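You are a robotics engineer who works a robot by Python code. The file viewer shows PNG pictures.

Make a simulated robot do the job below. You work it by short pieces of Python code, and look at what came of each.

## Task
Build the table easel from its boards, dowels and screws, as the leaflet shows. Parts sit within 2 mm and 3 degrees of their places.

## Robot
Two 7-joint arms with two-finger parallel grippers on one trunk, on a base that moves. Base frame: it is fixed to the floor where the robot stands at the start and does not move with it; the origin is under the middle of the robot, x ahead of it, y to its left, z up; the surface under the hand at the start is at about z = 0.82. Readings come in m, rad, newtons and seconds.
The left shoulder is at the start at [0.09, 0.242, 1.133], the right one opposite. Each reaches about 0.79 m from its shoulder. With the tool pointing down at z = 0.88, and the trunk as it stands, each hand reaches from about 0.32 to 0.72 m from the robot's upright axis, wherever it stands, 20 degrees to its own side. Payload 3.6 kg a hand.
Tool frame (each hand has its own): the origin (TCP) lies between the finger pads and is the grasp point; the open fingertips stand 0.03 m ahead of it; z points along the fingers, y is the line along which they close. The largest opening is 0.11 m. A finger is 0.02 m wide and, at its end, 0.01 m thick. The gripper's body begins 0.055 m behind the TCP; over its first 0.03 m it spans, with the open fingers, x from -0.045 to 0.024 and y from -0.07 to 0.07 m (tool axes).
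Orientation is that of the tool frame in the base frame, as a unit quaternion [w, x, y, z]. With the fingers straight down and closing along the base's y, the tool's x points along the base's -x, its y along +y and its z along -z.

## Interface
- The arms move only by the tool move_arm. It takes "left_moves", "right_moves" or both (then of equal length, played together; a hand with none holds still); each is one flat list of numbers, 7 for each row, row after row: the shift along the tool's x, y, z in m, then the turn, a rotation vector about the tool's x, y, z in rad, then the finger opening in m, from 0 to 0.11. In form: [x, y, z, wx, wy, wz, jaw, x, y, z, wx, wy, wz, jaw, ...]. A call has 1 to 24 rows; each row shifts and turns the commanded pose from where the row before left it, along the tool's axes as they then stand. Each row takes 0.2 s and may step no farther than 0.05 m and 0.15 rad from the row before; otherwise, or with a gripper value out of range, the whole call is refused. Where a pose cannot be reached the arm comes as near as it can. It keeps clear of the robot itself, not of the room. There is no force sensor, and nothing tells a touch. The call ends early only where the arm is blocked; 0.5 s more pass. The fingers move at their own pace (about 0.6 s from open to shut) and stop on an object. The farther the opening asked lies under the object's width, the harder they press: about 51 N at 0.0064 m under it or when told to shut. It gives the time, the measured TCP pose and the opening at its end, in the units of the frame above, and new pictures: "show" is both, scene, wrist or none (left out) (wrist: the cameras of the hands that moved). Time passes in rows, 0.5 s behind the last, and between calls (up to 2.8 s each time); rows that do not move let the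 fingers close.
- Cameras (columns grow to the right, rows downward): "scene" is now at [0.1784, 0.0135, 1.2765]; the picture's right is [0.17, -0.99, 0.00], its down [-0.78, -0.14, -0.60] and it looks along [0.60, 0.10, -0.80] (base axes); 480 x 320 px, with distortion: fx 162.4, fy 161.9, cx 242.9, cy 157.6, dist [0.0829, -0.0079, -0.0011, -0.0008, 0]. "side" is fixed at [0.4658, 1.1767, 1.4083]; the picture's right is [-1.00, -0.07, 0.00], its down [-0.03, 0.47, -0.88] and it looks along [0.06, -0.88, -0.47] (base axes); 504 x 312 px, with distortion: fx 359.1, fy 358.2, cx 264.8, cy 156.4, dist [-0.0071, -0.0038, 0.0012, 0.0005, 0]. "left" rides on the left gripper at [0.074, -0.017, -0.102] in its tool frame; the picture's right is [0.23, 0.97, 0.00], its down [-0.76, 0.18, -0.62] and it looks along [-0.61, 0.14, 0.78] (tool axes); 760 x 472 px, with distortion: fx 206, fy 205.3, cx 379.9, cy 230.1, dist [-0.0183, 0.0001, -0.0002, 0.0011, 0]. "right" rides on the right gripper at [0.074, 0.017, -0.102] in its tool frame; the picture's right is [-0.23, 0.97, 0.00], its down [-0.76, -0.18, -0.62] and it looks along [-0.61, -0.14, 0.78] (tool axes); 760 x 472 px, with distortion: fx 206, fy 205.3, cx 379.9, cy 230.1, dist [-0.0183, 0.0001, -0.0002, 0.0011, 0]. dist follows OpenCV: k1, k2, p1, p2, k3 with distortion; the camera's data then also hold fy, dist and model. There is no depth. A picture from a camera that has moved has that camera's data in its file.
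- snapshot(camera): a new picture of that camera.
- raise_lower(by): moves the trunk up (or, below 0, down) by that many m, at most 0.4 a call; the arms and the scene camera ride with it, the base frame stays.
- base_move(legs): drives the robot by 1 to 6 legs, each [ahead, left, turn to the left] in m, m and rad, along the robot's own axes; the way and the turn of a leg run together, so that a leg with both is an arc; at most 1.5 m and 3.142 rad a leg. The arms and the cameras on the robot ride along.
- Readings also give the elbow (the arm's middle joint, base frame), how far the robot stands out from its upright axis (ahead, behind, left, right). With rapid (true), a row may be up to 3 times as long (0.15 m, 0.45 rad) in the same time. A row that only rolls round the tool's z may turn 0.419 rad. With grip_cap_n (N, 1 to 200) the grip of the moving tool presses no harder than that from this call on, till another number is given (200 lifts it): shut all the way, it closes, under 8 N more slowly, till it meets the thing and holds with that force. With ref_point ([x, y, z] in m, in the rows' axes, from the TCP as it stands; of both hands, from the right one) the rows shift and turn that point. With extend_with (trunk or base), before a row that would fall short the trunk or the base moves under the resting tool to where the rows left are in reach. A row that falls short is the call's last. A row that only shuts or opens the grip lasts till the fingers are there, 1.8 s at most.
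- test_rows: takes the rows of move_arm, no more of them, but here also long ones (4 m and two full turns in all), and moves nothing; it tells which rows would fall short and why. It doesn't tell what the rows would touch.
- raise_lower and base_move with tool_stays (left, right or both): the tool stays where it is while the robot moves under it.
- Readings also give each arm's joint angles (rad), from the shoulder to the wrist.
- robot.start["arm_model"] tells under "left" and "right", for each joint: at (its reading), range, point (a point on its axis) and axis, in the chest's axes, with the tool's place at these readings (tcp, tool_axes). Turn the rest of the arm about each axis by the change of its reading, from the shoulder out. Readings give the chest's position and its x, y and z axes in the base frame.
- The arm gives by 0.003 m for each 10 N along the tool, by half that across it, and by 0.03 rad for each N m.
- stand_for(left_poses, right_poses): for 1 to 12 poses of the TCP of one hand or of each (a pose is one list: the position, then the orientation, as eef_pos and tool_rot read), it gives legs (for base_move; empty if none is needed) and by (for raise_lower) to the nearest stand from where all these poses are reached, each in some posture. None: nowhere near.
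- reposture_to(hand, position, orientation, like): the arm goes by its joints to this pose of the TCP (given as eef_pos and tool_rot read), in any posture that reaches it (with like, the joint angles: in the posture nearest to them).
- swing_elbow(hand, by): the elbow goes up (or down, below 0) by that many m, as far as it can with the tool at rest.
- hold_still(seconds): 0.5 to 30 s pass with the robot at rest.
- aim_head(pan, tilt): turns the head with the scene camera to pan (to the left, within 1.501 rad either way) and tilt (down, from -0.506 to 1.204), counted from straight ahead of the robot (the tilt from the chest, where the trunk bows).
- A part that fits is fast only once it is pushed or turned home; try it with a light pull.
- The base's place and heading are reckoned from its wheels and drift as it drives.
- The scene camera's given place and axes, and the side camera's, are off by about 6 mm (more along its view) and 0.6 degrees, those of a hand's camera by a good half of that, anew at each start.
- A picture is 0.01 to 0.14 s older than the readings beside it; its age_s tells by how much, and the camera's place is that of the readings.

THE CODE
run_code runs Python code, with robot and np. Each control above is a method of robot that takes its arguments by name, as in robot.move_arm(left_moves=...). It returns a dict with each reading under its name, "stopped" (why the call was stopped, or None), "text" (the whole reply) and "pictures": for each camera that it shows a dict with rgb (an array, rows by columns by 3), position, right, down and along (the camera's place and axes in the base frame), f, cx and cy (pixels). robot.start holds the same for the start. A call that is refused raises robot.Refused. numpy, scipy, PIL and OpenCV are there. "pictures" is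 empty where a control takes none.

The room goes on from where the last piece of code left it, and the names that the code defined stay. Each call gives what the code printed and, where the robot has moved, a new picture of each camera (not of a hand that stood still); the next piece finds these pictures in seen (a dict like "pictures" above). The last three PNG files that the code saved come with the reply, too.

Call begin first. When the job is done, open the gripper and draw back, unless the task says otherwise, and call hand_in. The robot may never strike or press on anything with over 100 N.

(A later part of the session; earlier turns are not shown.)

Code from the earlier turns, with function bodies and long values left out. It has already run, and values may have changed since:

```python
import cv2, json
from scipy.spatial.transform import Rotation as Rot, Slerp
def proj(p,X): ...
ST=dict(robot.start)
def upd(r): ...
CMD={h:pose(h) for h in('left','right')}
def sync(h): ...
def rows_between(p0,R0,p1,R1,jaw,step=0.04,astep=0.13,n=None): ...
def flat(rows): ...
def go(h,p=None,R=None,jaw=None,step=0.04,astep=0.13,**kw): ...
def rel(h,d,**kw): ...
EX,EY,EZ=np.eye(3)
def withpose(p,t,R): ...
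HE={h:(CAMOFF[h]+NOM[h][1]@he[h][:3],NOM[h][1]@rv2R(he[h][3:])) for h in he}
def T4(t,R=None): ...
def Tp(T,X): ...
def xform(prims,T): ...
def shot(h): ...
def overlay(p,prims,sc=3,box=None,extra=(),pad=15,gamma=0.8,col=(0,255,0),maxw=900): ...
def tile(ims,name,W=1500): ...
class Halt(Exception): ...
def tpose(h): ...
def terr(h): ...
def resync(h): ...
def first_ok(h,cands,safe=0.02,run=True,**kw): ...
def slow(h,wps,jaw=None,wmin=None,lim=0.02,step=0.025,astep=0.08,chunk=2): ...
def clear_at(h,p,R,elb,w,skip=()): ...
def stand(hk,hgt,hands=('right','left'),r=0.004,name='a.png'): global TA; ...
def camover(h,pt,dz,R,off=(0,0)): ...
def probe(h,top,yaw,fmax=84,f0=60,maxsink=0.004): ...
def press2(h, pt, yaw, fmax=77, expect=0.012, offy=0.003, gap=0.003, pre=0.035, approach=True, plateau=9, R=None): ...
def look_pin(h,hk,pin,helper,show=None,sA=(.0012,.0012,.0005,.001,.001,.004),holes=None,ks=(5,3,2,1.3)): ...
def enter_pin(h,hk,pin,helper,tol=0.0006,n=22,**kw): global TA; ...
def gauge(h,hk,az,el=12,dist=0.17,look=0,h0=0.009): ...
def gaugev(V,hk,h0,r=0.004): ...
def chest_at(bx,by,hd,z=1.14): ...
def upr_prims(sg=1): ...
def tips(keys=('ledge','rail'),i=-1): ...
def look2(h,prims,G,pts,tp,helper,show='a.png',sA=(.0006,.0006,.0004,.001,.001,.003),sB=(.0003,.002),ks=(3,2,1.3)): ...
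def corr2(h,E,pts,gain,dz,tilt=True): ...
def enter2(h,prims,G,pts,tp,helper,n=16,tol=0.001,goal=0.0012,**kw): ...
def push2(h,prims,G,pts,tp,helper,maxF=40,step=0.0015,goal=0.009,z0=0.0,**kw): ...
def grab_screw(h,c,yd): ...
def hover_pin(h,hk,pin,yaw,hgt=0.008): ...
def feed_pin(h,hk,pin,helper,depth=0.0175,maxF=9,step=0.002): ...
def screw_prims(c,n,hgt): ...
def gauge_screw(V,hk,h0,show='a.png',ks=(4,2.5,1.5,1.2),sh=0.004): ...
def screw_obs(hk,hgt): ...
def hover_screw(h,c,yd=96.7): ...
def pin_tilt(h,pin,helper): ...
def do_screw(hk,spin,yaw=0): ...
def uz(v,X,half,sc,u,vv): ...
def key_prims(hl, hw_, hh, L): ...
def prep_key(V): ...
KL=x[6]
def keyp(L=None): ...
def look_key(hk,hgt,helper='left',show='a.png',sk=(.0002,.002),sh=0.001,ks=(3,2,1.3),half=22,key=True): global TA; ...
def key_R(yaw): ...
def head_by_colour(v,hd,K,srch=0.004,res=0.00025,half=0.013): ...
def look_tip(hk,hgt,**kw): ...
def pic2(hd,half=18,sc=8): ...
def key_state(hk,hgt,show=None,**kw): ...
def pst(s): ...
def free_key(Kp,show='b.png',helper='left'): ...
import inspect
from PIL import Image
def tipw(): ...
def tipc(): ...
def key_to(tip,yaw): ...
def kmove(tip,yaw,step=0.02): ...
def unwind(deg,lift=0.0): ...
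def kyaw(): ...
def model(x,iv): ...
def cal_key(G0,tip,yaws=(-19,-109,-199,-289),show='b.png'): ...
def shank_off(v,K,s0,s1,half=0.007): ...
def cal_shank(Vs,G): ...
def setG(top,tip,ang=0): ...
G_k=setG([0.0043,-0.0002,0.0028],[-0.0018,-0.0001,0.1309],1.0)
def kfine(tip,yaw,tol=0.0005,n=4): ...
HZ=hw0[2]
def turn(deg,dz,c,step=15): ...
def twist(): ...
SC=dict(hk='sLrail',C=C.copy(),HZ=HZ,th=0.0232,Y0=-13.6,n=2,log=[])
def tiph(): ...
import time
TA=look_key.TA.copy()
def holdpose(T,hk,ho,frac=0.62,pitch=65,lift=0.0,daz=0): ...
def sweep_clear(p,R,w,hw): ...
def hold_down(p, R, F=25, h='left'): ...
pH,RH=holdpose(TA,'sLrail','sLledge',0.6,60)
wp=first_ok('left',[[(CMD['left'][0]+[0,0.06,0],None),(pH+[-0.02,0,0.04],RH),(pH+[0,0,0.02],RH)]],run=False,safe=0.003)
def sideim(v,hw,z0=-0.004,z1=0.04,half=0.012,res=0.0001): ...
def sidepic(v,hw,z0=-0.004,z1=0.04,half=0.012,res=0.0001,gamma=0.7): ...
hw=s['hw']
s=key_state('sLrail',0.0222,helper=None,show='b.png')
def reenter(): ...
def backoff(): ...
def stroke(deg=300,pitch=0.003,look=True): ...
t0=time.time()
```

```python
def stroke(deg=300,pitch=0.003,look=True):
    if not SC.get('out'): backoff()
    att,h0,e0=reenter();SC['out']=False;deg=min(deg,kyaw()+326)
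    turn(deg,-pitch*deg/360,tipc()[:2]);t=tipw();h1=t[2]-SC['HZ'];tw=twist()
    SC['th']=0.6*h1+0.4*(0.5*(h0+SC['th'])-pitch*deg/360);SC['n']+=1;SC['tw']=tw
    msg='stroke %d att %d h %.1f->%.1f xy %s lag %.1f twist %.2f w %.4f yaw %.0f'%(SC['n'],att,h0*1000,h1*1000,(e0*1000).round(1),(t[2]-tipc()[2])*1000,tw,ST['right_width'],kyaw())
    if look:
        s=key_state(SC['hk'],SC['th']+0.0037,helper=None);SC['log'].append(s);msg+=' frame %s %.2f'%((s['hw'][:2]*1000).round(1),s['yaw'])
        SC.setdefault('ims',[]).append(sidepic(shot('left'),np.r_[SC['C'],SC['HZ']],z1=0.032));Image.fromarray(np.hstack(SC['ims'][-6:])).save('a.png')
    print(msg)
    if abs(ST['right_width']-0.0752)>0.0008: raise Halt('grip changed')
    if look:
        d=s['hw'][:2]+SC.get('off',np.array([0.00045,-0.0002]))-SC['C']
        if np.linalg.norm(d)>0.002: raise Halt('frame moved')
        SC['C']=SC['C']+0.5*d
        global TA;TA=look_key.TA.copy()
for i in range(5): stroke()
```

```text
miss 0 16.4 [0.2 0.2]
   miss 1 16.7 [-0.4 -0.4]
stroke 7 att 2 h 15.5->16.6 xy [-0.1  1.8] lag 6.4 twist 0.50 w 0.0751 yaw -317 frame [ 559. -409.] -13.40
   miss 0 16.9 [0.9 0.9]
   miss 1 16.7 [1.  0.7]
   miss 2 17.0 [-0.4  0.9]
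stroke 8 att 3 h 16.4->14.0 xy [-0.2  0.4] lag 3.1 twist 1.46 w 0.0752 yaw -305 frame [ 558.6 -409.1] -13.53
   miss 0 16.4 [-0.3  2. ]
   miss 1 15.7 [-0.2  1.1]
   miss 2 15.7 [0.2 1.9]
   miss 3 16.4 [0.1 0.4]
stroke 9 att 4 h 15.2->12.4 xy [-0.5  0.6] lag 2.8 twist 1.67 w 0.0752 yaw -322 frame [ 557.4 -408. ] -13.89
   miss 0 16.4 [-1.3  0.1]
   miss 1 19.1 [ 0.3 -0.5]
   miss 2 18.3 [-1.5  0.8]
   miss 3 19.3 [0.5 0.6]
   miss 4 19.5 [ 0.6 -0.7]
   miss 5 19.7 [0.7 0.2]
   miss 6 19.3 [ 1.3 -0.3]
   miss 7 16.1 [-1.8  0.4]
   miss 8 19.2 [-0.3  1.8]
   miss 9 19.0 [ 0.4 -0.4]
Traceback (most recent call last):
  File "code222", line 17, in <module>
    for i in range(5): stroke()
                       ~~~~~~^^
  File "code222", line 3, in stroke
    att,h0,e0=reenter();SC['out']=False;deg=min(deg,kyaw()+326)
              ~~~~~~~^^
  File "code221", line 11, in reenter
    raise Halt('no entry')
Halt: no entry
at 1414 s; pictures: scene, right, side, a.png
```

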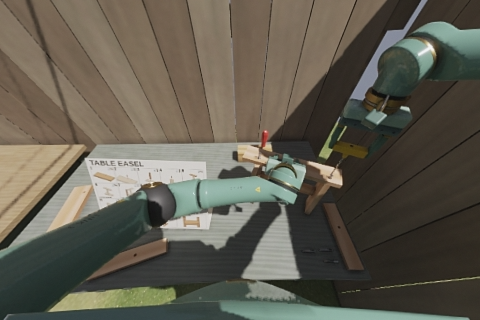

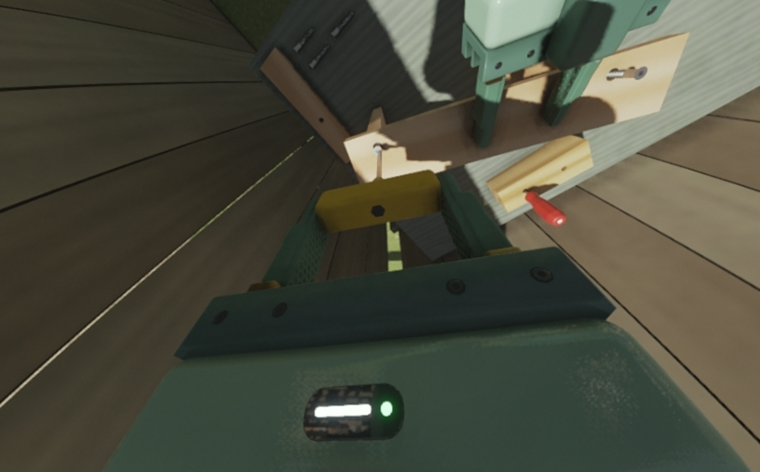

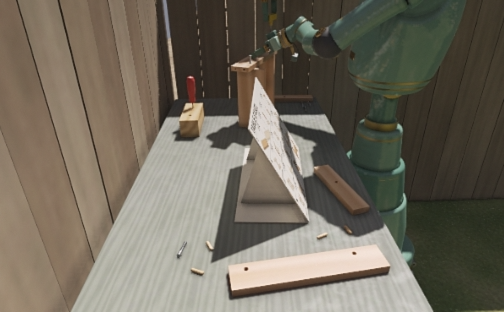

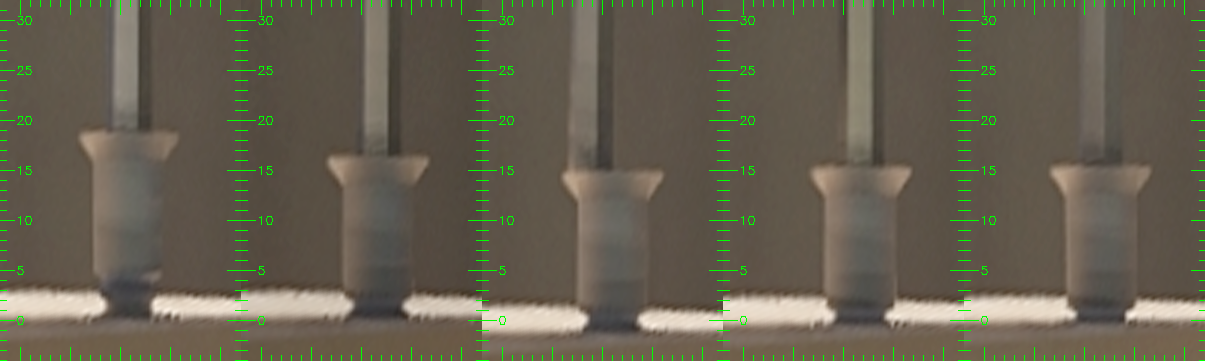

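```python
print(SC['th'],SC['C'],kyaw(),tiph(),ST['right_width'],terr('left'),terr('right'))
vl=shot('left');vr=shot('right')
Image.fromarray(vl['rgb']).save('c.png')
Image.fromarray(sidepic(vl,np.r_[SC['C'],SC['HZ']],z0=-0.03,z1=0.04,half=0.03)).save('a.png')
K=T4(*vr['T'])@G_k
tile([overlay(vr,xform(keyp(),K),sc=5,maxw=700),overlay(vl,xform(keyp(),K),sc=3,maxw=700)],'b.png')
```

```text
0.012228872370360728 [ 0.5587 -0.4088] -19.47109835989866 0.02241134971650327 0.0746 (array([-0.8,  1.7,  4.6]), array([-0.27, -0.9 ,  0.07])) (array([-0.5,  2.7,  3.5]), array([ 0.17, -0.18,  0.68]))
at 1414 s; pictures: c.png, a.png, b.png
```

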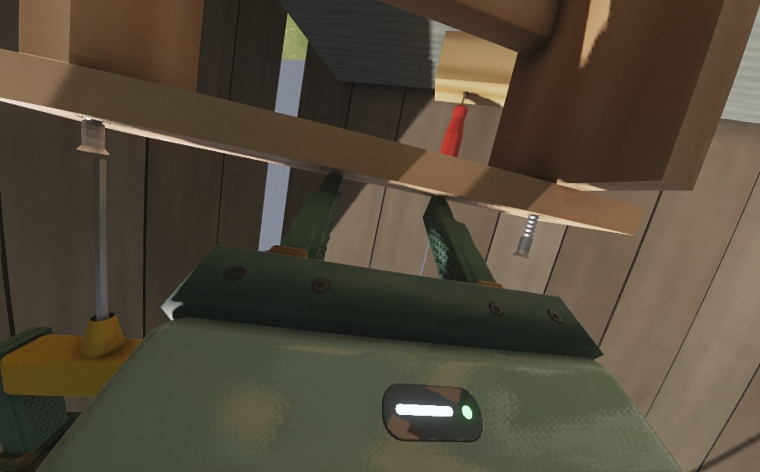

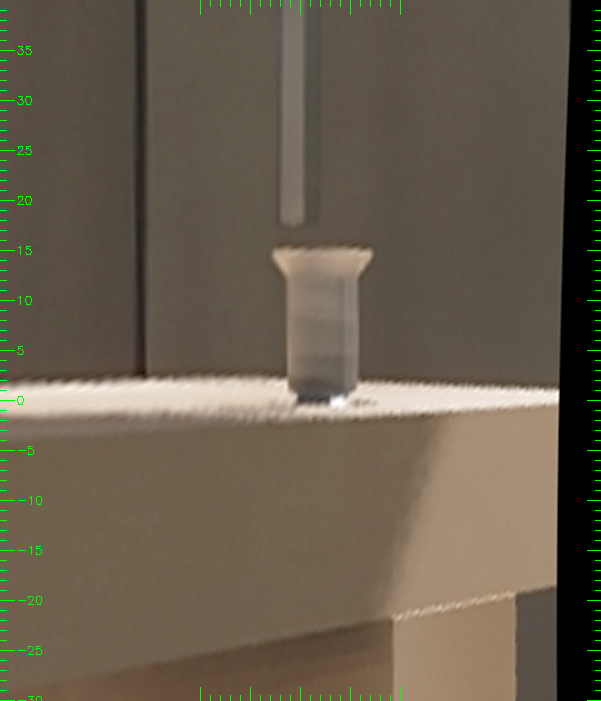

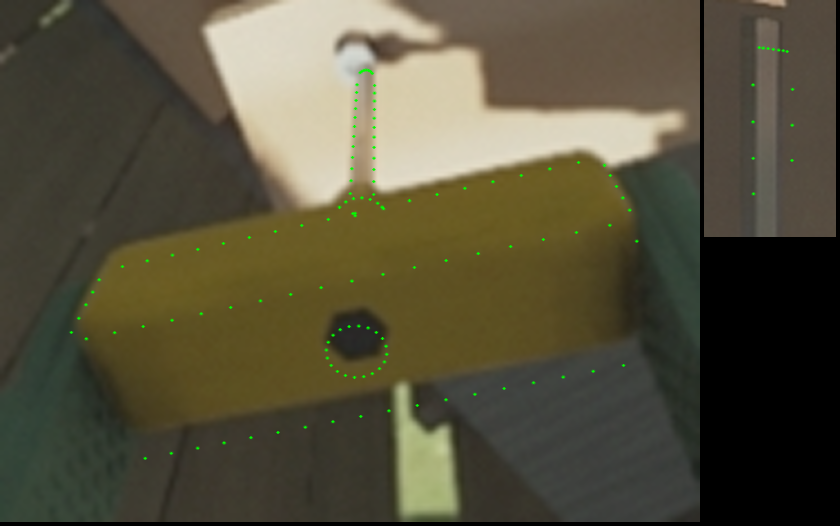

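```python
r=rel('right',[0,0,0.01],quiet=True,check=False);print(r['text']);print(terr('right'),terr('left'))
r=rel('right',[0,0,0.005],quiet=True,check=False);print(terr('right'),terr('left'))
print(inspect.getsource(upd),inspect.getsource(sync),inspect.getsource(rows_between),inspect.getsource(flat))
```

```text
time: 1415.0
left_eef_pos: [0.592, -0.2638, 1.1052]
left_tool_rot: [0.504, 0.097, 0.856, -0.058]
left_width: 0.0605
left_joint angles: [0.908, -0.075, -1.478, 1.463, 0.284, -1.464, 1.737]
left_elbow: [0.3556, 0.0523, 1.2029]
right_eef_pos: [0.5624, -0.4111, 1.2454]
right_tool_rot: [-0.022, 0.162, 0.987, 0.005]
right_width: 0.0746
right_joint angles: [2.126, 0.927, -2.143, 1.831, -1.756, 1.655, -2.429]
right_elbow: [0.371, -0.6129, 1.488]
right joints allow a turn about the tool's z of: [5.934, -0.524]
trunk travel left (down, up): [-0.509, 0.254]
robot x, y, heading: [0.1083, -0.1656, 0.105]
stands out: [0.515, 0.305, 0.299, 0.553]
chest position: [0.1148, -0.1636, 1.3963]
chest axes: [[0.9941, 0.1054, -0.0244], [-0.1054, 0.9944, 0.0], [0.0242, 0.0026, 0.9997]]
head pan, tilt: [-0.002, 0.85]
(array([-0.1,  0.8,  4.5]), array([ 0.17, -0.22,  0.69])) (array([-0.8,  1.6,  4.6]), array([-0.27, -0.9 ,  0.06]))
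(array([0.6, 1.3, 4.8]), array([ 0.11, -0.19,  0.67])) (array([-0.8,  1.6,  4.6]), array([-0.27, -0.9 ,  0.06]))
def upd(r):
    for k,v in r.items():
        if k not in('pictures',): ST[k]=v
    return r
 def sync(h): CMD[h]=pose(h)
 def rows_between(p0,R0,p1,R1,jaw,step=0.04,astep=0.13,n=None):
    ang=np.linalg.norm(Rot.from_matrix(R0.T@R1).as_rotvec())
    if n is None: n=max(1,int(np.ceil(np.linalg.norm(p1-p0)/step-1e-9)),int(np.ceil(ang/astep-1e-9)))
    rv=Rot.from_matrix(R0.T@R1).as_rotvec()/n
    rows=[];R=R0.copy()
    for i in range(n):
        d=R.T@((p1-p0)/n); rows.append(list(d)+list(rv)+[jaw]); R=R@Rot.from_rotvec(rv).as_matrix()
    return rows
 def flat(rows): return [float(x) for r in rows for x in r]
at 1415 s; pictures: scene, right, side
```

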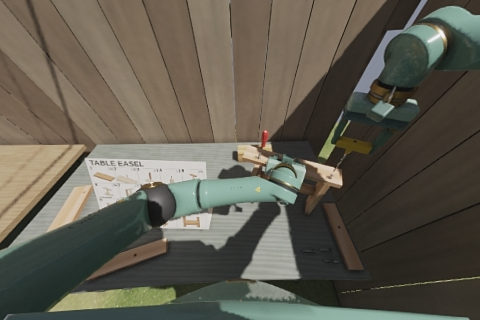

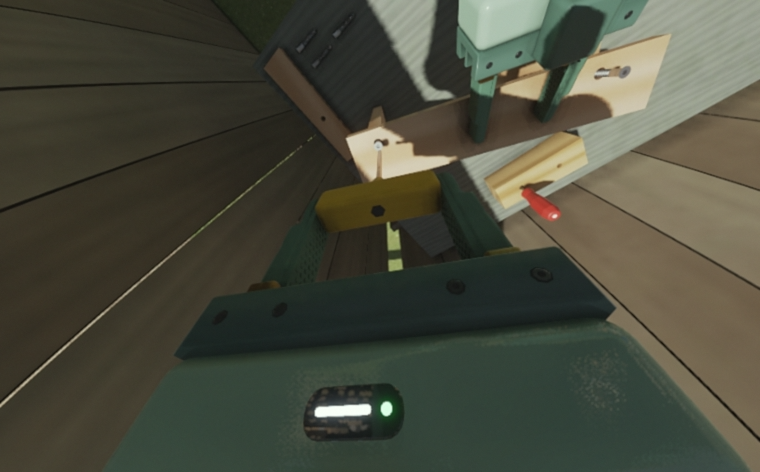

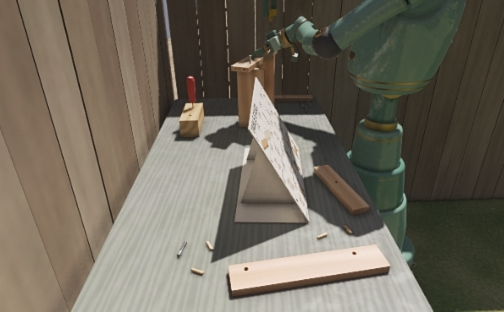

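```python
resync('right')
def side_key(v,K,s0,s1,half=0.009):
    # lateral offset of the shank (silhouette centre) from the model axis, between s0 and s1 above the tip
    a=K[:3,2];tip=Tp(K,[0,0,-KL]);d=tip-v['position'];u=np.cross(d,a);u/=np.linalg.norm(u);g=np.arange(-half,half+1e-9,0.0001);ss=np.linspace(s0,s1,40)
    X=(tip+ss[:,None,None]*a+g[None,:,None]*u).reshape(-1,3);uv=proj(v,X).reshape(len(ss),len(g),2).astype(np.float32)
    im=cv2.remap(np.asarray(v['rgb']).astype(np.float32),uv[...,0],uv[...,1],cv2.INTER_CUBIC).mean(0)
    gr=np.linalg.norm(im[4:]-im[:-4],axis=1);gg=g[2:-2];sc=np.minimum(gr,8)+0.02*gr;best=(-1,)
    for w in range(39,48):
        s=sc[:-w]+sc[w:];i=s.argmax()
        if s[i]>best[0]: best=(s[i],(gg[i]+gg[i+w])/2,w)
    return best[1],u,best[2]
def side_tip(v,K,o):
    a=K[:3,2];tip=Tp(K,[0,0,-KL]);d=tip-v['position'];u=np.cross(d,a);u/=np.linalg.norm(u);g=o+np.arange(-0.0016,0.0017,0.0002);ss=np.arange(-0.008,0.008,0.0001)
    X=(tip+ss[:,None,None]*a+g[None,:,None]*u).reshape(-1,3);uv=proj(v,X).reshape(len(ss),len(g),2).astype(np.float32)
    im=cv2.remap(np.asarray(v['rgb']).astype(np.float32),uv[...,0],uv[...,1],cv2.INTER_CUBIC);gr=np.linalg.norm(im[6:]-im[:-6],axis=2).mean(1);return ss[3:-3][gr.argmax()]
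def cal_key2(tip,yaws=(-19,-109,-199,-289),show='a.png'):
    global G_k
    Vs=[]
    for y in yaws:
        if abs(y-kyaw())>1: unwind(y-kyaw())
        kmove(tip,y);v=shot('left');v['Tt']=T4(*tpose('right'));Vs.append(v)
    cal_key2.Vs=Vs;pts=[]
    for s0,s1 in((0.001,0.007),(0.045,0.055)):
        A=[];b=[]
        for v in Vs:
            o,u,w=side_key(v,v['Tt']@G_k,s0,s1);ut=v['Tt'][:3,:3].T@u;A.append([ut[0],ut[1],1]);b.append(o)
        A,b=np.array(A),np.array(b);x=np.linalg.lstsq(A,b,rcond=None)[0];print('  offs',(b*1000).round(2),'sol',(x*1000).round(2),'res',((A@x-b)*1000).round(2))
        pts.append(Tp(G_k,[0,0,-KL+(s0+s1)/2])+[x[0],x[1],0])
        if s0<0.01: dz=[side_tip(v,v['Tt']@G_k,o) for v,o in zip(Vs,b)];print('  tip dz',(np.array(dz)*1000).round(1))
    if show: Image.fromarray(np.hstack([sidepic(v,Tp(v['Tt']@G_k,[0,0,-KL]),z0=-0.012,z1=0.06,res=0.00015) for v in Vs])).save(show)
    return pts,np.median(dz)
pts,dz=cal_key2(np.r_[SC['C'],SC['HZ']+0.034]);print(pts,dz)
```

```text
offs [1.95 0.25 1.1  0.25] sol [ 0.28 -0.32  0.89] res [-0.64  0.63 -0.64  0.64]
  tip dz [-4.7 -4.4 -4.1 -4.6]
  offs [ 2.   -0.05  0.85  0.9 ] sol [ 0.74 -0.12  0.92] res [-0.5  0.5 -0.5  0.5]
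[array([-0.0013, -0.0004,  0.1269]), array([ 0.0013, -0.0003,  0.0809])] -0.004500000000000021
at 1422 s; pictures: scene, right, side, a.png
```

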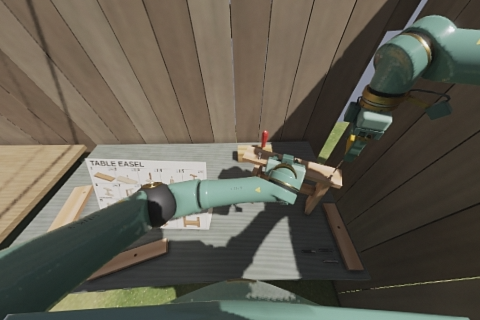

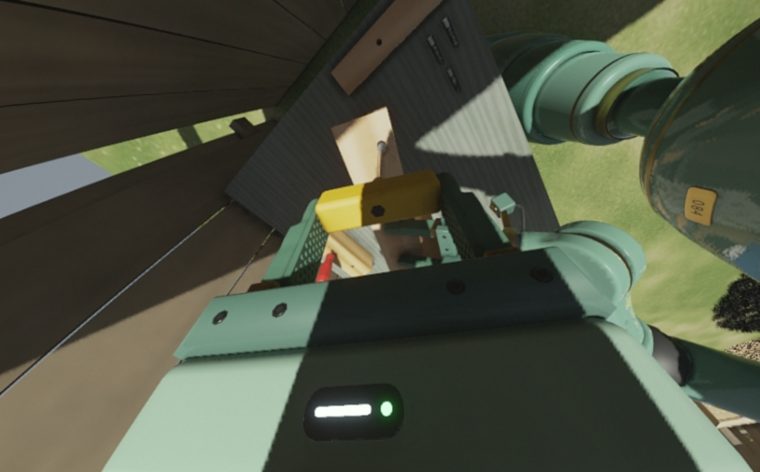

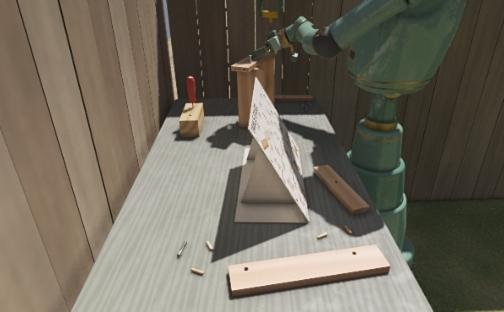

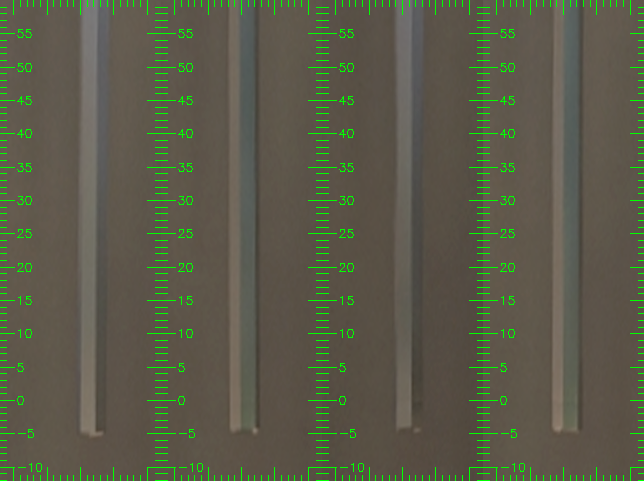

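```python
G_k=setG([0.0049,-0.0002,0.0073],[-0.0015,-0.0004,0.1354],1.0)
def hexpx(v=None):
    v=v or shot('right');a=np.asarray(v['rgb']).astype(float);u=np.round(proj(v,Tp(T4(*v['T'])@G_k,[0,0,0]))).astype(int);b=a[u[1]-12:u[1]+13,u[0]-12:u[0]+13];y=(b[...,0]+b[...,1])/2-b[...,2]
    y=y/(b.mean(2)+10);m=(y<0.5*np.median(y)).astype(np.uint8);n,lab,st,ce=cv2.connectedComponentsWithStats(m);i=[k for k in range(1,n) if 40<st[k,4]<200]
    i=min(i,key=lambda k:np.linalg.norm(ce[k]-12));return ce[i]+u-12
def side_head(v,hw,h0,rng=0.004):
    # top of the head and its centre in the side view
    im=sideim(v,hw,h0-rng-0.001,h0+rng+0.001).astype(np.float32);g,zs=sideim.g,sideim.zs;D=np.linalg.norm(im[6:]-im[:-6],axis=2);zz=zs[3:-3];best=(-1,)
    for c in np.arange(-0.003,0.0031,0.0002):
        m=(abs(abs(g-c)-0.0039)<0.0008);o=(abs(abs(g-c)-0.0062)<0.0008);s=D[:,m].mean(1)-D[:,o].mean(1);i=s.argmax()
        if s[i]>best[0]: best=(s[i],zz[i],c)
    return best[1],best[2]
print(hexpx(),hexpx())
unwind(-9-kyaw())
C=SC['C'];kmove(np.r_[C,HZ+0.0175],-9);resync('right')
v=shot('left');hw=np.r_[C,HZ];print(side_head(v,hw,0.0155),side_key(v,T4(*tpose('right'))@G_k,0.001,0.007),(tipw()-hw)*1000)
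s=key_state('sLrail',0.0155,helper=None,show='b.png');pst(s)
Image.fromarray(sidepic(v,hw,z1=0.03)).resize((482,682)).save('a.png')
```

```text
[377.5366 210.5732] [377.6145 210.6506]
(np.float64(0.015100000000000034), np.float64(0.0020000000000000026)) (np.float64(0.001349999999999938), array([-0.8661, -0.4999, -0.0035]), 39) [ 0.0286  1.1188 15.7395]
  tip h 15.5 head 16.3 off [2.5 0.9] lag [0. 0. 0.] frame [ 556.3 -408.3] -14.27 w 0.0746
at 1425 s; pictures: scene, right, side, b.png, a.png
```

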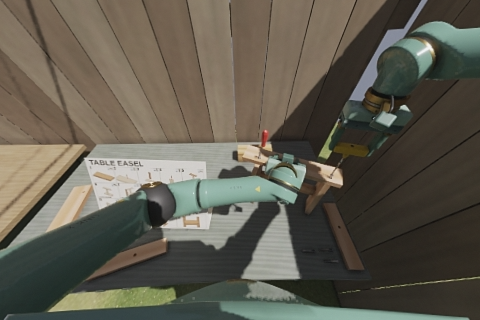

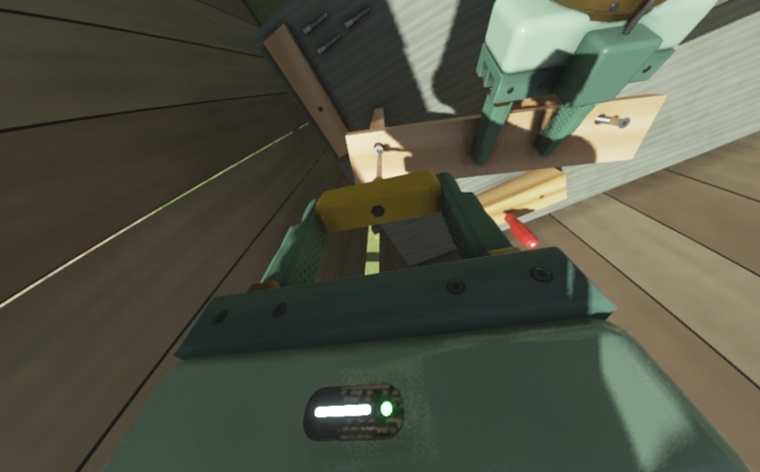

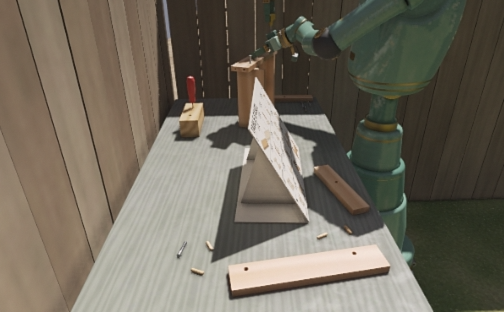

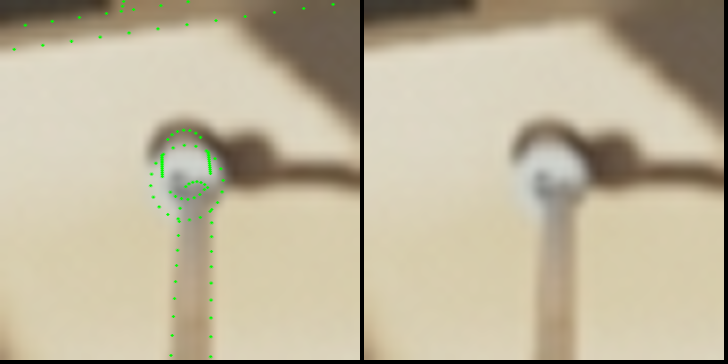

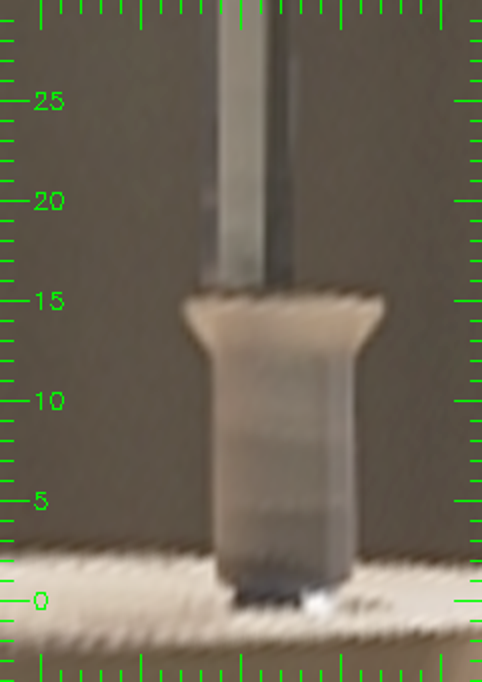

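```python
def kstate(h0=None):
    v=shot('left');K=T4(*tpose('right'))@G_k;tip=Tp(K,[0,0,-KL]);hw=np.r_[SC['C'],SC['HZ']];h,c=side_head(v,hw,SC['hg'] if h0 is None else h0);u=sideim.u
    s0=max(0.001,hw[2]+h+0.0015-tip[2]);o,u2,w=side_key(v,K,s0,s0+0.006);kstate.v=v
    return dict(h=h,du=c-((tip-hw)@u+o),u=u[:2],tip=tip,depth=hw[2]+h-tip[2],lag=tip-tipc(),tw=twist(),c=c,o=o)
def pk(s,m=''): print(m,'head %.1f c %.1f depth %.1f du %.1f o %.1f lag %s twist %.2f'%(s['h']*1000,s['c']*1000,s['depth']*1000,s['du']*1000,s['o']*1000,(s['lag']*1000).round(1),s['tw']),'hex',hexpx().round(1),ST['right_width'])
SC['hg']=0.0152;SC['C']=np.array([0.5570,-0.4087]);C=SC['C']
kmove(np.r_[C,HZ+0.0172],-9);pk(kstate(),'hover');resync('right')
kmove(np.r_[C,HZ+0.0152-0.0031-0.002],-9,step=0.003);k=kstate();pk(k,'down');ims=[sidepic(kstate.v,np.r_[C,HZ],z1=0.03)]
for i in range(2):
    turn(30,-0.00025,tipc()[:2],step=8);k=kstate();pk(k,'turn');ims+=[sidepic(kstate.v,np.r_[C,HZ],z1=0.03)]
Image.fromarray(np.hstack(ims)).save('a.png')
```

```text
hover head 15.0 c 0.6 depth -2.5 du -1.4 o 0.5 lag [-1.1 -1.1  0.3] twist 0.00 hex [377.5 210.6] 0.0746
down head 15.0 c 0.8 depth 1.4 du 0.4 o 0.8 lag [ 0.7 -0.4  3.5] twist -0.73 hex [377.5 210.6] 0.0746
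turn head 14.8 c 0.4 depth 3.3 du -0.1 o 0.5 lag [-0.7  1.3  1.6] twist 0.83 hex [377.5 210.6] 0.0746
turn head 14.6 c 0.6 depth 2.2 du -0.2 o 1.3 lag [0.3 0.7 2.8] twist 0.94 hex [377.4 210.7] 0.0746
at 1430 s; pictures: scene, right, side, a.png
```

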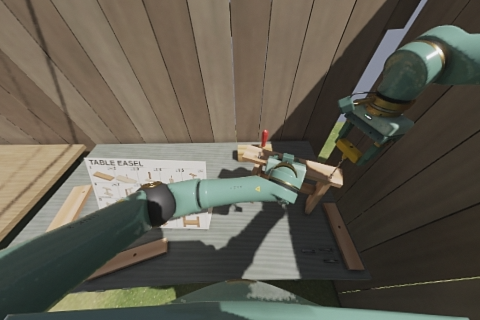

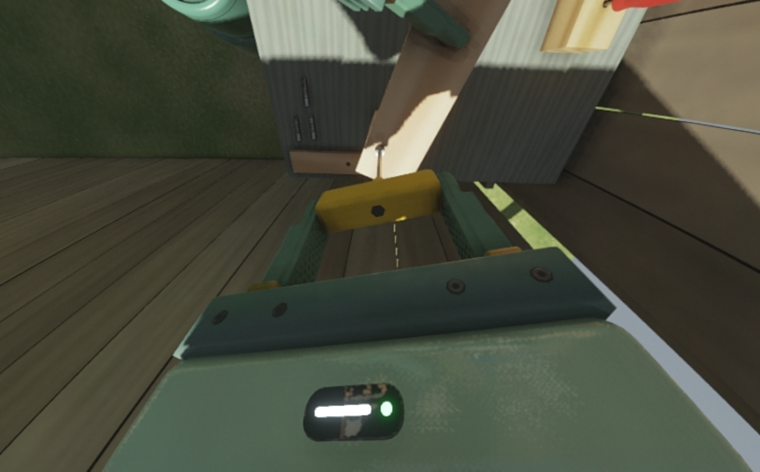

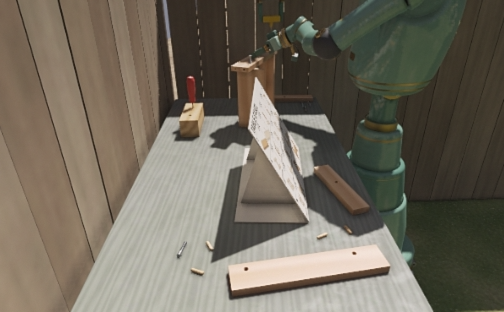

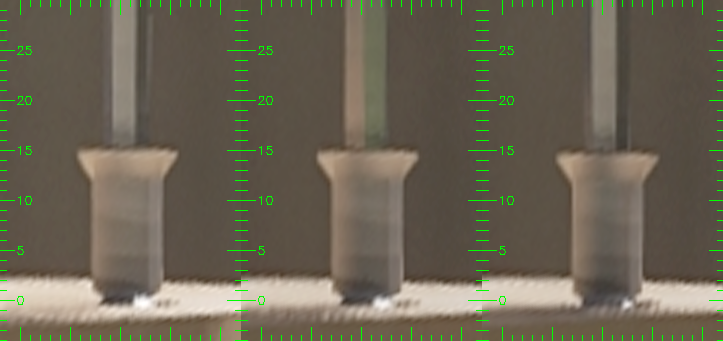

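```python
def side_collar(v,K,o):
    a=K[:3,2];tip=Tp(K,[0,0,-KL]);d=tip-v['position'];u=np.cross(d,a);u/=np.linalg.norm(u);g=o+np.r_[np.arange(-0.004,-0.0025,0.0003),np.arange(0.0026,0.0041,0.0003)];ss=np.arange(0.07,0.095,0.0001)
    X=(tip+ss[:,None,None]*a+g[None,:,None]*u).reshape(-1,3);uv=proj(v,X).reshape(len(ss),len(g),2).astype(np.float32)
    im=cv2.remap(np.asarray(v['rgb']).astype(np.float32),uv[...,0],uv[...,1],cv2.INTER_CUBIC);y=((im[...,0]-im[...,2])/(im.mean(2)+10)).mean(1)
    th=(y[:20].mean()+y[-20:].mean())/2;return ss[np.argmax(y>th)]
def kstate(h0=None):
    v=shot('left');K=T4(*tpose('right'))@G_k;tip=Tp(K,[0,0,-KL]);hw=np.r_[SC['C'],SC['HZ']];h,c=side_head(v,hw,SC['hg'] if h0 is None else h0);u=sideim.u
    s0=max(0.001,hw[2]+h+0.0015-tip[2]);o,u2,w=side_key(v,K,s0,s0+0.006);kstate.v=v;sc=side_collar(v,K,o)
    return dict(h=h,du=c-((tip-hw)@u+o),u=u[:2],tip=tip,depth=hw[2]+h-tip[2],lag=tip-tipc(),tw=twist(),c=c,o=o,col=tip[2]+sc-hw[2]-h)
def pk(s,m=''): print(m,'head %.1f c %.1f depth %.1f col %.1f du %.1f o %.1f lag %s twist %.2f'%(s['h']*1000,s['c']*1000,s['depth']*1000,s['col']*1000,s['du']*1000,s['o']*1000,(s['lag']*1000).round(1),s['tw']),'hex',hexpx().round(1),ST['right_width'])
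print('collar above tip in free air',[round(1000*(side_collar(v,v['Tt']@G_k,0.0009)-side_tip(v,v['Tt']@G_k,0.0009)),1) for v in cal_key2.Vs])
k=kstate();pk(k,'now');ims=[]
for i in range(4):
    turn(60,-0.0005,tipc()[:2],step=8);k=kstate();SC['hg']=k['h'];pk(k,'turn');ims+=[sidepic(kstate.v,np.r_[C,HZ],z1=0.03)]
Image.fromarray(np.hstack(ims)).save('a.png');pst(key_state('sLrail',SC['hg'],helper=None))
```

```text
collar above tip in free air [np.float64(86.7), np.float64(86.3), np.float64(86.1), np.float64(86.9)]
now head 14.6 c 0.6 depth 2.2 col 83.7 du -0.2 o 1.3 lag [0.3 0.7 2.8] twist 0.94 hex [377.5 210.6] 0.0746
turn head 14.1 c 0.4 depth 3.3 col 83.5 du -0.7 o 1.0 lag [-0.6  0.9  1.7] twist 0.74 hex [377.3 210.7] 0.0746
turn head 13.5 c 0.4 depth 3.0 col 83.3 du -0.7 o 1.5 lag [-0.3  1.3  1.9] twist 1.17 hex [377.4 210.6] 0.0746
turn head 13.1 c 0.6 depth 2.3 col 83.6 du -0.7 o 1.3 lag [-0.   0.2  2.7] twist 1.00 hex [378. 211.] 0.0746
turn head 13.2 c 0.6 depth 3.9 col 83.5 du -0.3 o 1.2 lag [0.  0.6 1.7] twist 0.68 hex [377.5 210.7] 0.0746
  tip h 9.3 head 13.0 off [ 1.2 -0.1] lag [0.2 1.1 1.7] frame [ 556.3 -407.9] -13.96 w 0.0746
at 1438 s; pictures: scene, right, side, a.png
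```

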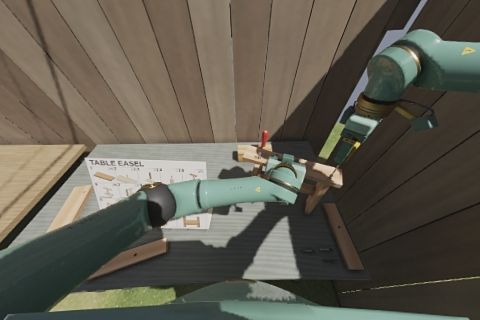

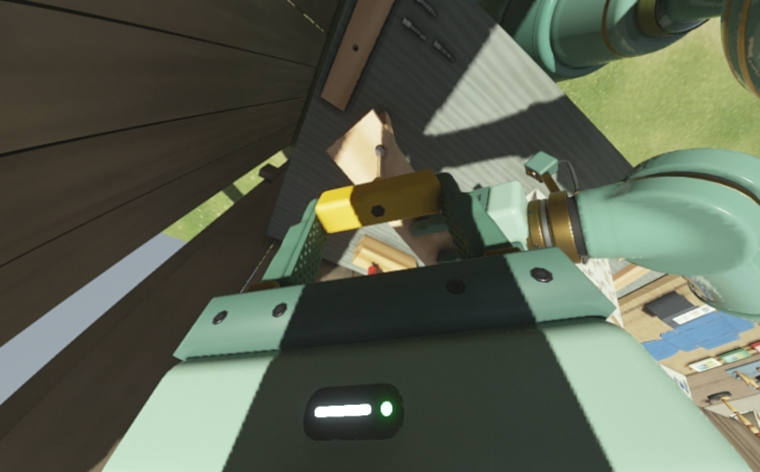

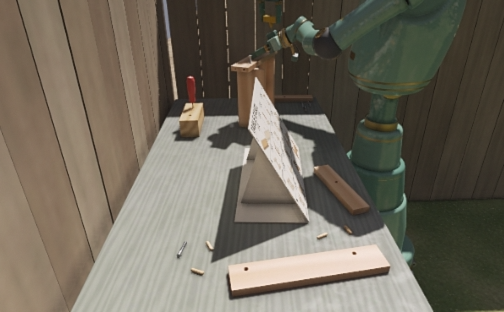

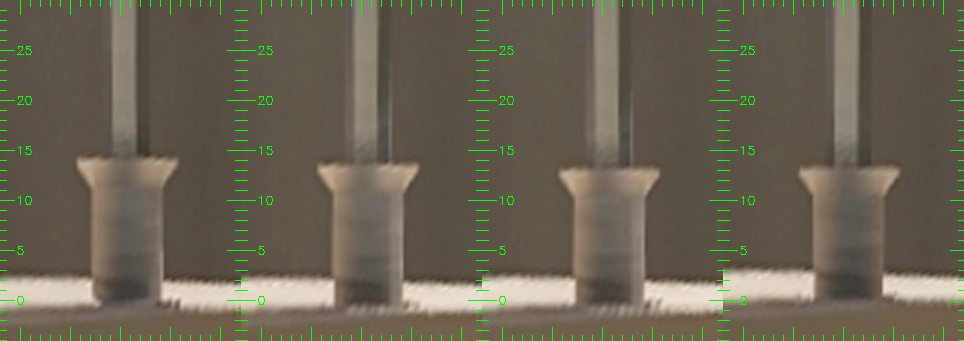

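```python
COL=0.0865;LC={}
def lshot():
    v=shot('left');t,R=v['T'];key=tuple(np.round(CMD['left'][0],5))
    if LC.get('key')!=key: LC.update(key=key,t=[],R=[])
    LC['t'].append(t);LC['R'].append(R);t=np.mean(LC['t'][-25:],0);R=Rot.from_matrix(np.array(LC['R'][-25:])).mean().as_matrix()
    return withpose(v,t+R@HE['left'][0],R@HE['left'][1])
def kstate(h0=None):
    v=lshot();K=T4(*tpose('right'))@G_k;tip=Tp(K,[0,0,-KL]);hw=np.r_[SC['C'],SC['HZ']];h,c=side_head(v,hw,SC['hg'] if h0 is None else h0,0.002);u=sideim.u
    s0=max(0.002,hw[2]+h+0.002-tip[2]);o,u2,w=side_key(v,K,s0,s0+0.006);kstate.v=v;sc=side_collar(v,K,o);tz=tip[2]+sc-COL-hw[2]
    return dict(h=h,du=c-((tip-hw)@u+o),u=u[:2],tip=tip,depth=h-tz,tz=tz,lag=tip-tipc(),tw=twist(),c=c,o=o)
def pk(s,m=''): print(m,'head %.1f c %.1f depth %.1f du %.1f lag %s twist %.2f'%(s['h']*1000,s['c']*1000,s['depth']*1000,s['du']*1000,(s['lag']*1000).round(1),s['tw']))
def krel(d,step=0.004):
    r=rel('right',d,quiet=True,check=False,step=step)
    if r['bad']: raise Halt('blocked')
def grip_ok():
    p=hexpx()
    if np.abs(p-SC['hex']).max()>1.3: raise Halt('key moved in the grip %s'%p)
def backoff(lift=0.0105):
    turn(-4,0.0,tipc()[:2],step=8);krel([0,0,lift],0.006);grip_ok()
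    y=kyaw()-1;k=np.floor((SC.get('ymax',-2)-y)/60);SC['Y0']=y+60*k;unwind(SC['Y0']-kyaw());SC['out']=True
def aim(Y):
    global TA
    kmove(np.r_[SC['C'],SC['HZ']+SC['hg']+0.0022]+SC['b3'],Y)
    for i in range(3):
        k=kstate();s=key_state(SC['hk'],SC['hg'],helper=None);d=SC['off']-s['off'];u=k['u'];e=k['du']-d@u
        if abs(e)<0.0015: d=d+u*e*0.8
        SC['C']=SC['C']+0.5*(s['hw'][:2]+SC['off']-SC['C']);TA=look_key.TA.copy();SC['fr']=(s['hw'][:2],s['yaw'])
        if np.linalg.norm(d)>0.005: raise Halt('aim off by %s'%d)
        if np.linalg.norm(d)<0.0012 and k['depth']<-0.0003: break
        krel(np.r_[d,k['depth']+0.002])
    else: raise Halt('aim does not settle')
    SC['b3']+=0.5*(tipc()+np.r_[d,k['depth']+0.0022]-np.r_[SC['C'],SC['HZ']+SC['hg']+0.0022]-SC['b3']);return d,k,i
def reenter(press=0.0025):
    for att in range(4):
        d,k,i=aim(SC['Y0']+2);krel(np.r_[d,0]*(np.linalg.norm(d)>0.0004)+[0,0,k['depth']+0.001],0.003) if np.linalg.norm(d)>0.0007 else None
        z=0.001 if np.linalg.norm(d)>0.0007 else -k['depth'];dd=d*(np.linalg.norm(d)<=0.0007)
        krel(np.r_[dd,-z-0.003-press],0.0025)
        for j in range(4):
            k=kstate()
            if k['depth']>0.0024: return att,i,j,k
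            if j<3: turn(20,0,tipc()[:2],step=7)
        pk(k,'   miss');krel([0,0,0.009]);unwind(SC['Y0']-kyaw())
    raise Halt('no entry')
def stroke(deg=300,pitch=0.003):
    if not SC.get('out'): backoff()
    att,i,j,k0=reenter();SC['out']=False;deg=min(deg,kyaw()+326)
    turn(deg,-pitch*deg/360,tipc()[:2]);exp=k0['h']-pitch*deg/360;k=kstate(exp+0.0007);SC['hg']=k['h'];SC['n']+=1
    pk(k,'stroke %d tries %d/%d/%d deg %.0f from %.1f frame %s %.2f b %s |'%(SC['n'],att,i,j,deg,k0['h']*1000,(SC['fr'][0]*1000).round(1),SC['fr'][1],(SC['b3']*1000).round(1)))
    SC['ims'].append(sidepic(kstate.v,np.r_[SC['C'],SC['HZ']],z1=0.032));Image.fromarray(np.hstack(SC['ims'][-6:])).save('a.png');grip_ok()
    if k['h']>exp+0.001 or k['depth']<0.002: raise Halt('stroke did not bite')
SC.update(hex=hexpx(),b3=np.zeros(3),off=np.array([0.0006,-0.0001]),ims=[],out=False,hg=0.0128)
t0=time.time()
for i in range(2): stroke()
print(time.time()-t0)
```

```text
stroke 10 tries 0/1/0 deg 300 from 13.5 frame [ 556.2 -407.9] -14.39 b [-0.7 -0.6  0.4] | head 10.9 c 0.0 depth 2.9 du -0.6 lag [2.  0.7 1.5] twist 1.37
stroke 11 tries 0/0/0 deg 267 from 10.9 frame [ 556.7 -408. ] -14.43 b [-1.1 -1.2 -0.5] | head 8.6 c 0.6 depth 2.9 du 0.1 lag [0.5 1.  2.6] twist 1.59
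87.29700875282288
at 1459 s; pictures: scene, right, side, a.png
```

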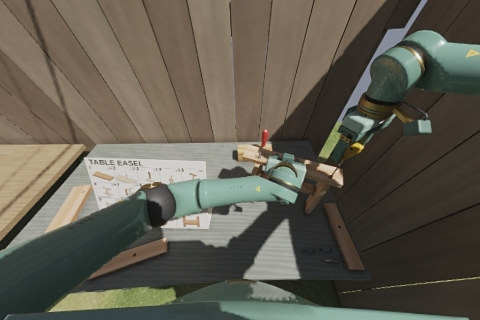

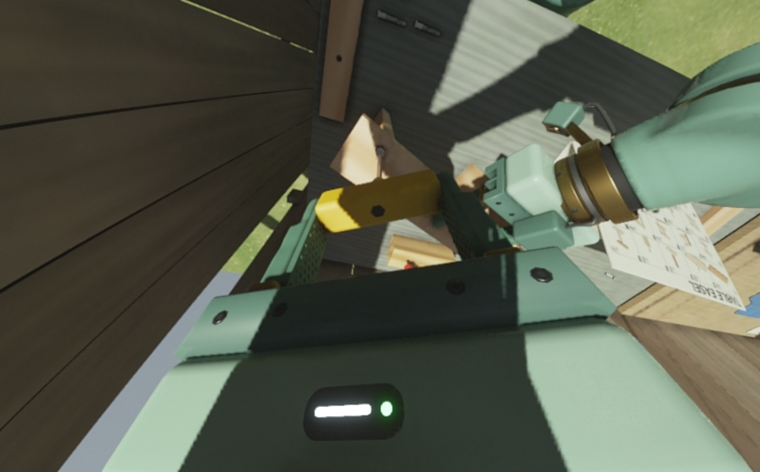

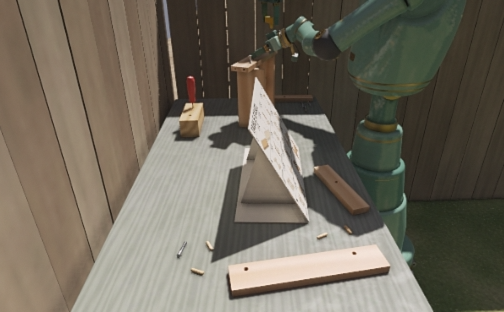

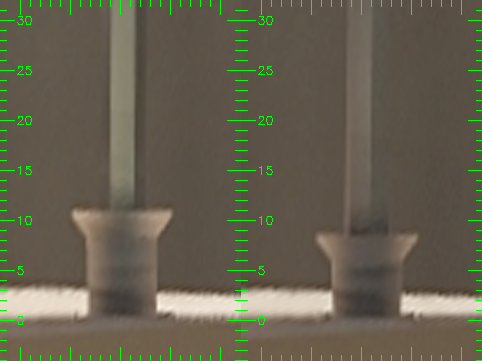

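```python
SC['ymax']=4
for i in range(2): stroke()
```

```text
stroke 12 tries 0/1/0 deg 300 from 8.6 frame [ 555.9 -408.5] -14.58 b [-1.4 -0.5 -0.6] | head 6.0 c 1.2 depth 2.7 du -0.2 lag [0.8 0.2 2.2] twist 1.59
stroke 13 tries 0/1/0 deg 300 from 6.1 frame [ 553.9 -408.1] -14.95 b [-1.9 -0.2 -1.1] | head 1.6 c 1.4 depth 1.1 du -0.2 lag [0.  1.2 4.4] twist 1.95
Traceback (most recent call last):
  File "code230", line 2, in <module>
    for i in range(2): stroke()
                       ~~~~~~^^
  File "code229", line 50, in stroke
    if k['h']>exp+0.001 or k['depth']<0.002: raise Halt('stroke did not bite')
                                             ^^^^^^^^^^^^^^^^^^^^^^^^^^^^^^^^^
Halt: stroke did not bite
at 1482 s; pictures: scene, right, side, a.png
```

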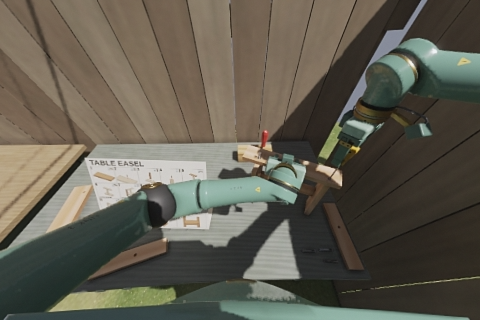

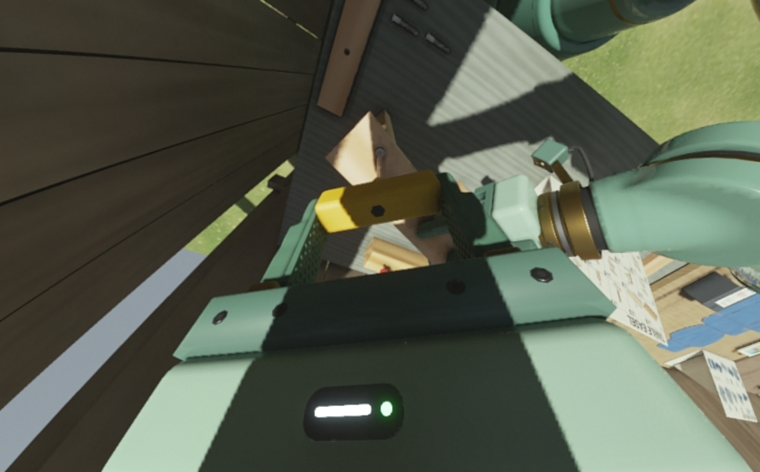

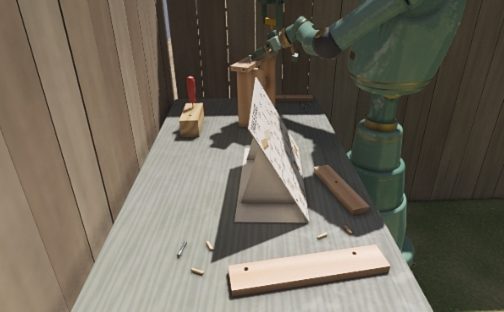

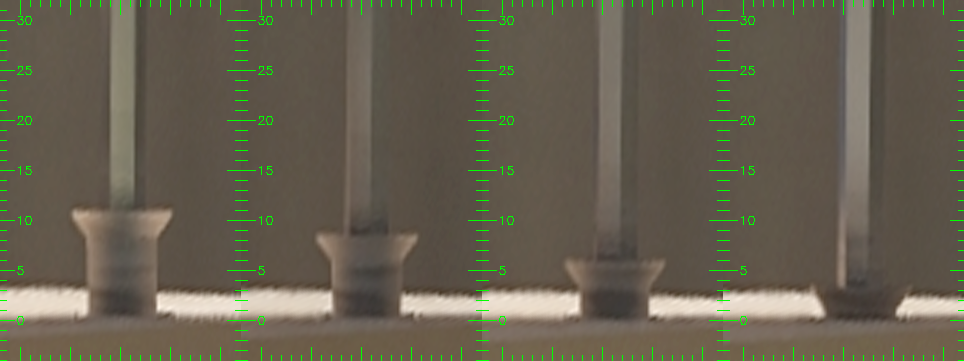

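```python
def kstate(h0=None):
    v=lshot();K=T4(*tpose('right'))@G_k;tip=Tp(K,[0,0,-KL]);hw=np.r_[SC['C'],SC['HZ']];h=SC['hg'] if h0 is None else h0
    low=h<0.0056
    if low: sideim(v,hw,0,0.001);c=SC['cu']-hw@sideim.u
    else: h,c=side_head(v,hw,h,0.002)
    u=sideim.u;s0=max(0.002,hw[2]+max(h+0.002,0.005)-tip[2]);o,u2,w=side_key(v,K,s0,s0+0.006);kstate.v=v;sc=side_collar(v,K,o);tz=tip[2]+sc-COL-hw[2]
    return dict(h=h,du=c-((tip-hw)@u+o),u=u[:2],tip=tip,depth=h-tz,tz=tz,lag=tip-tipc(),tw=twist(),c=c,o=o,low=low,ku=tip@u+o)
def seated():
    k=kstate();SC['hg']=k['tz']+0.003;SC['cu']=k['ku'];return k
SC['cu']=0;SC['hg']=0.0035;turn(-4,0,tipc()[:2],step=8);k=seated();pk(k,'seated');print(SC['hg'])
def backoff(lift=0.0105,back=4):
    if back: turn(-back,0.0,tipc()[:2],step=8)
    if SC['hg']<0.0056: seated()
    krel([0,0,lift],0.006);grip_ok()
    y=kyaw()-1;k=np.floor((SC.get('ymax',-2)-y)/60);SC['Y0']=y+60*k;unwind(SC['Y0']-kyaw());SC['out']=True
def press_more(dF,h='left'):
    f=CMD[h][1][:,2].copy();f[2]=0;f/=np.linalg.norm(f);d=dF*0.00019;r=go(h,CMD[h][0]-EZ*d+f*0.33*d,None,quiet=True,check=False,step=0.002);print('  left lag',terr(h)[0])
    if r['bad']: raise Halt('blocked')
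v0=lshot();key0=LC['key'];press_more(18)
for i in range(3): lshot()
k=seated();pk(k,'seated');print(SC['hg'])
backoff(back=0);print(SC['Y0'],SC['hg'])
att,i,j,k0=reenter(press=0.0035);SC['out']=False;pk(k0,'in %d %d %d'%(att,i,j));ims=[]
for n in range(4):
    turn(60,-0.0005,tipc()[:2],step=8);k=seated();print('head %.1f twist %.2f lag'%(SC['hg']*1000,k['tw']),(k['lag']*1000).round(1),kyaw());ims+=[sidepic(kstate.v,np.r_[SC['C'],HZ],z1=0.012)];grip_ok()
    if k['tw']>3.2: break
Image.fromarray(np.hstack(ims)).save('a.png');pst(key_state('sLrail',SC['hg'],helper=None))
```

```text
seated head 3.5 c 289.0 depth 2.2 du 288.2 lag [-0.2  0.6  3.6] twist -0.06
0.004269932951785124
  left lag [-1.5  1.9  8.2]
seated head 4.3 c 1.9 depth 4.1 du -0.1 lag [-0.3  0.6  3.6] twist -0.06
0.003159811717163727
-12.995537263052086 0.003159811717163727
in 0 1 0 head 3.2 c 6.7 depth 2.8 du 6.5 lag [2.  0.9 5.3] twist -0.14
head 3.1 twist 1.85 lag [2.9 0.6 5.6] -70.99330589457954
head 2.2 twist 1.76 lag [2.2 1.  4.8] -130.99330589457935
head 1.4 twist 1.81 lag [2.3 1.3 5.1] -190.99330589457898
head 1.0 twist 1.90 lag [2.2 0.4 5.3] -250.99330589457867
  tip h -3.4 head 1.0 off [ 0.5 -0.4] lag [0.3 1.5 5.2] frame [ 552.1 -406.7] -15.8 w 0.0747
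at 1498 s; pictures: scene, right, side, a.png
```

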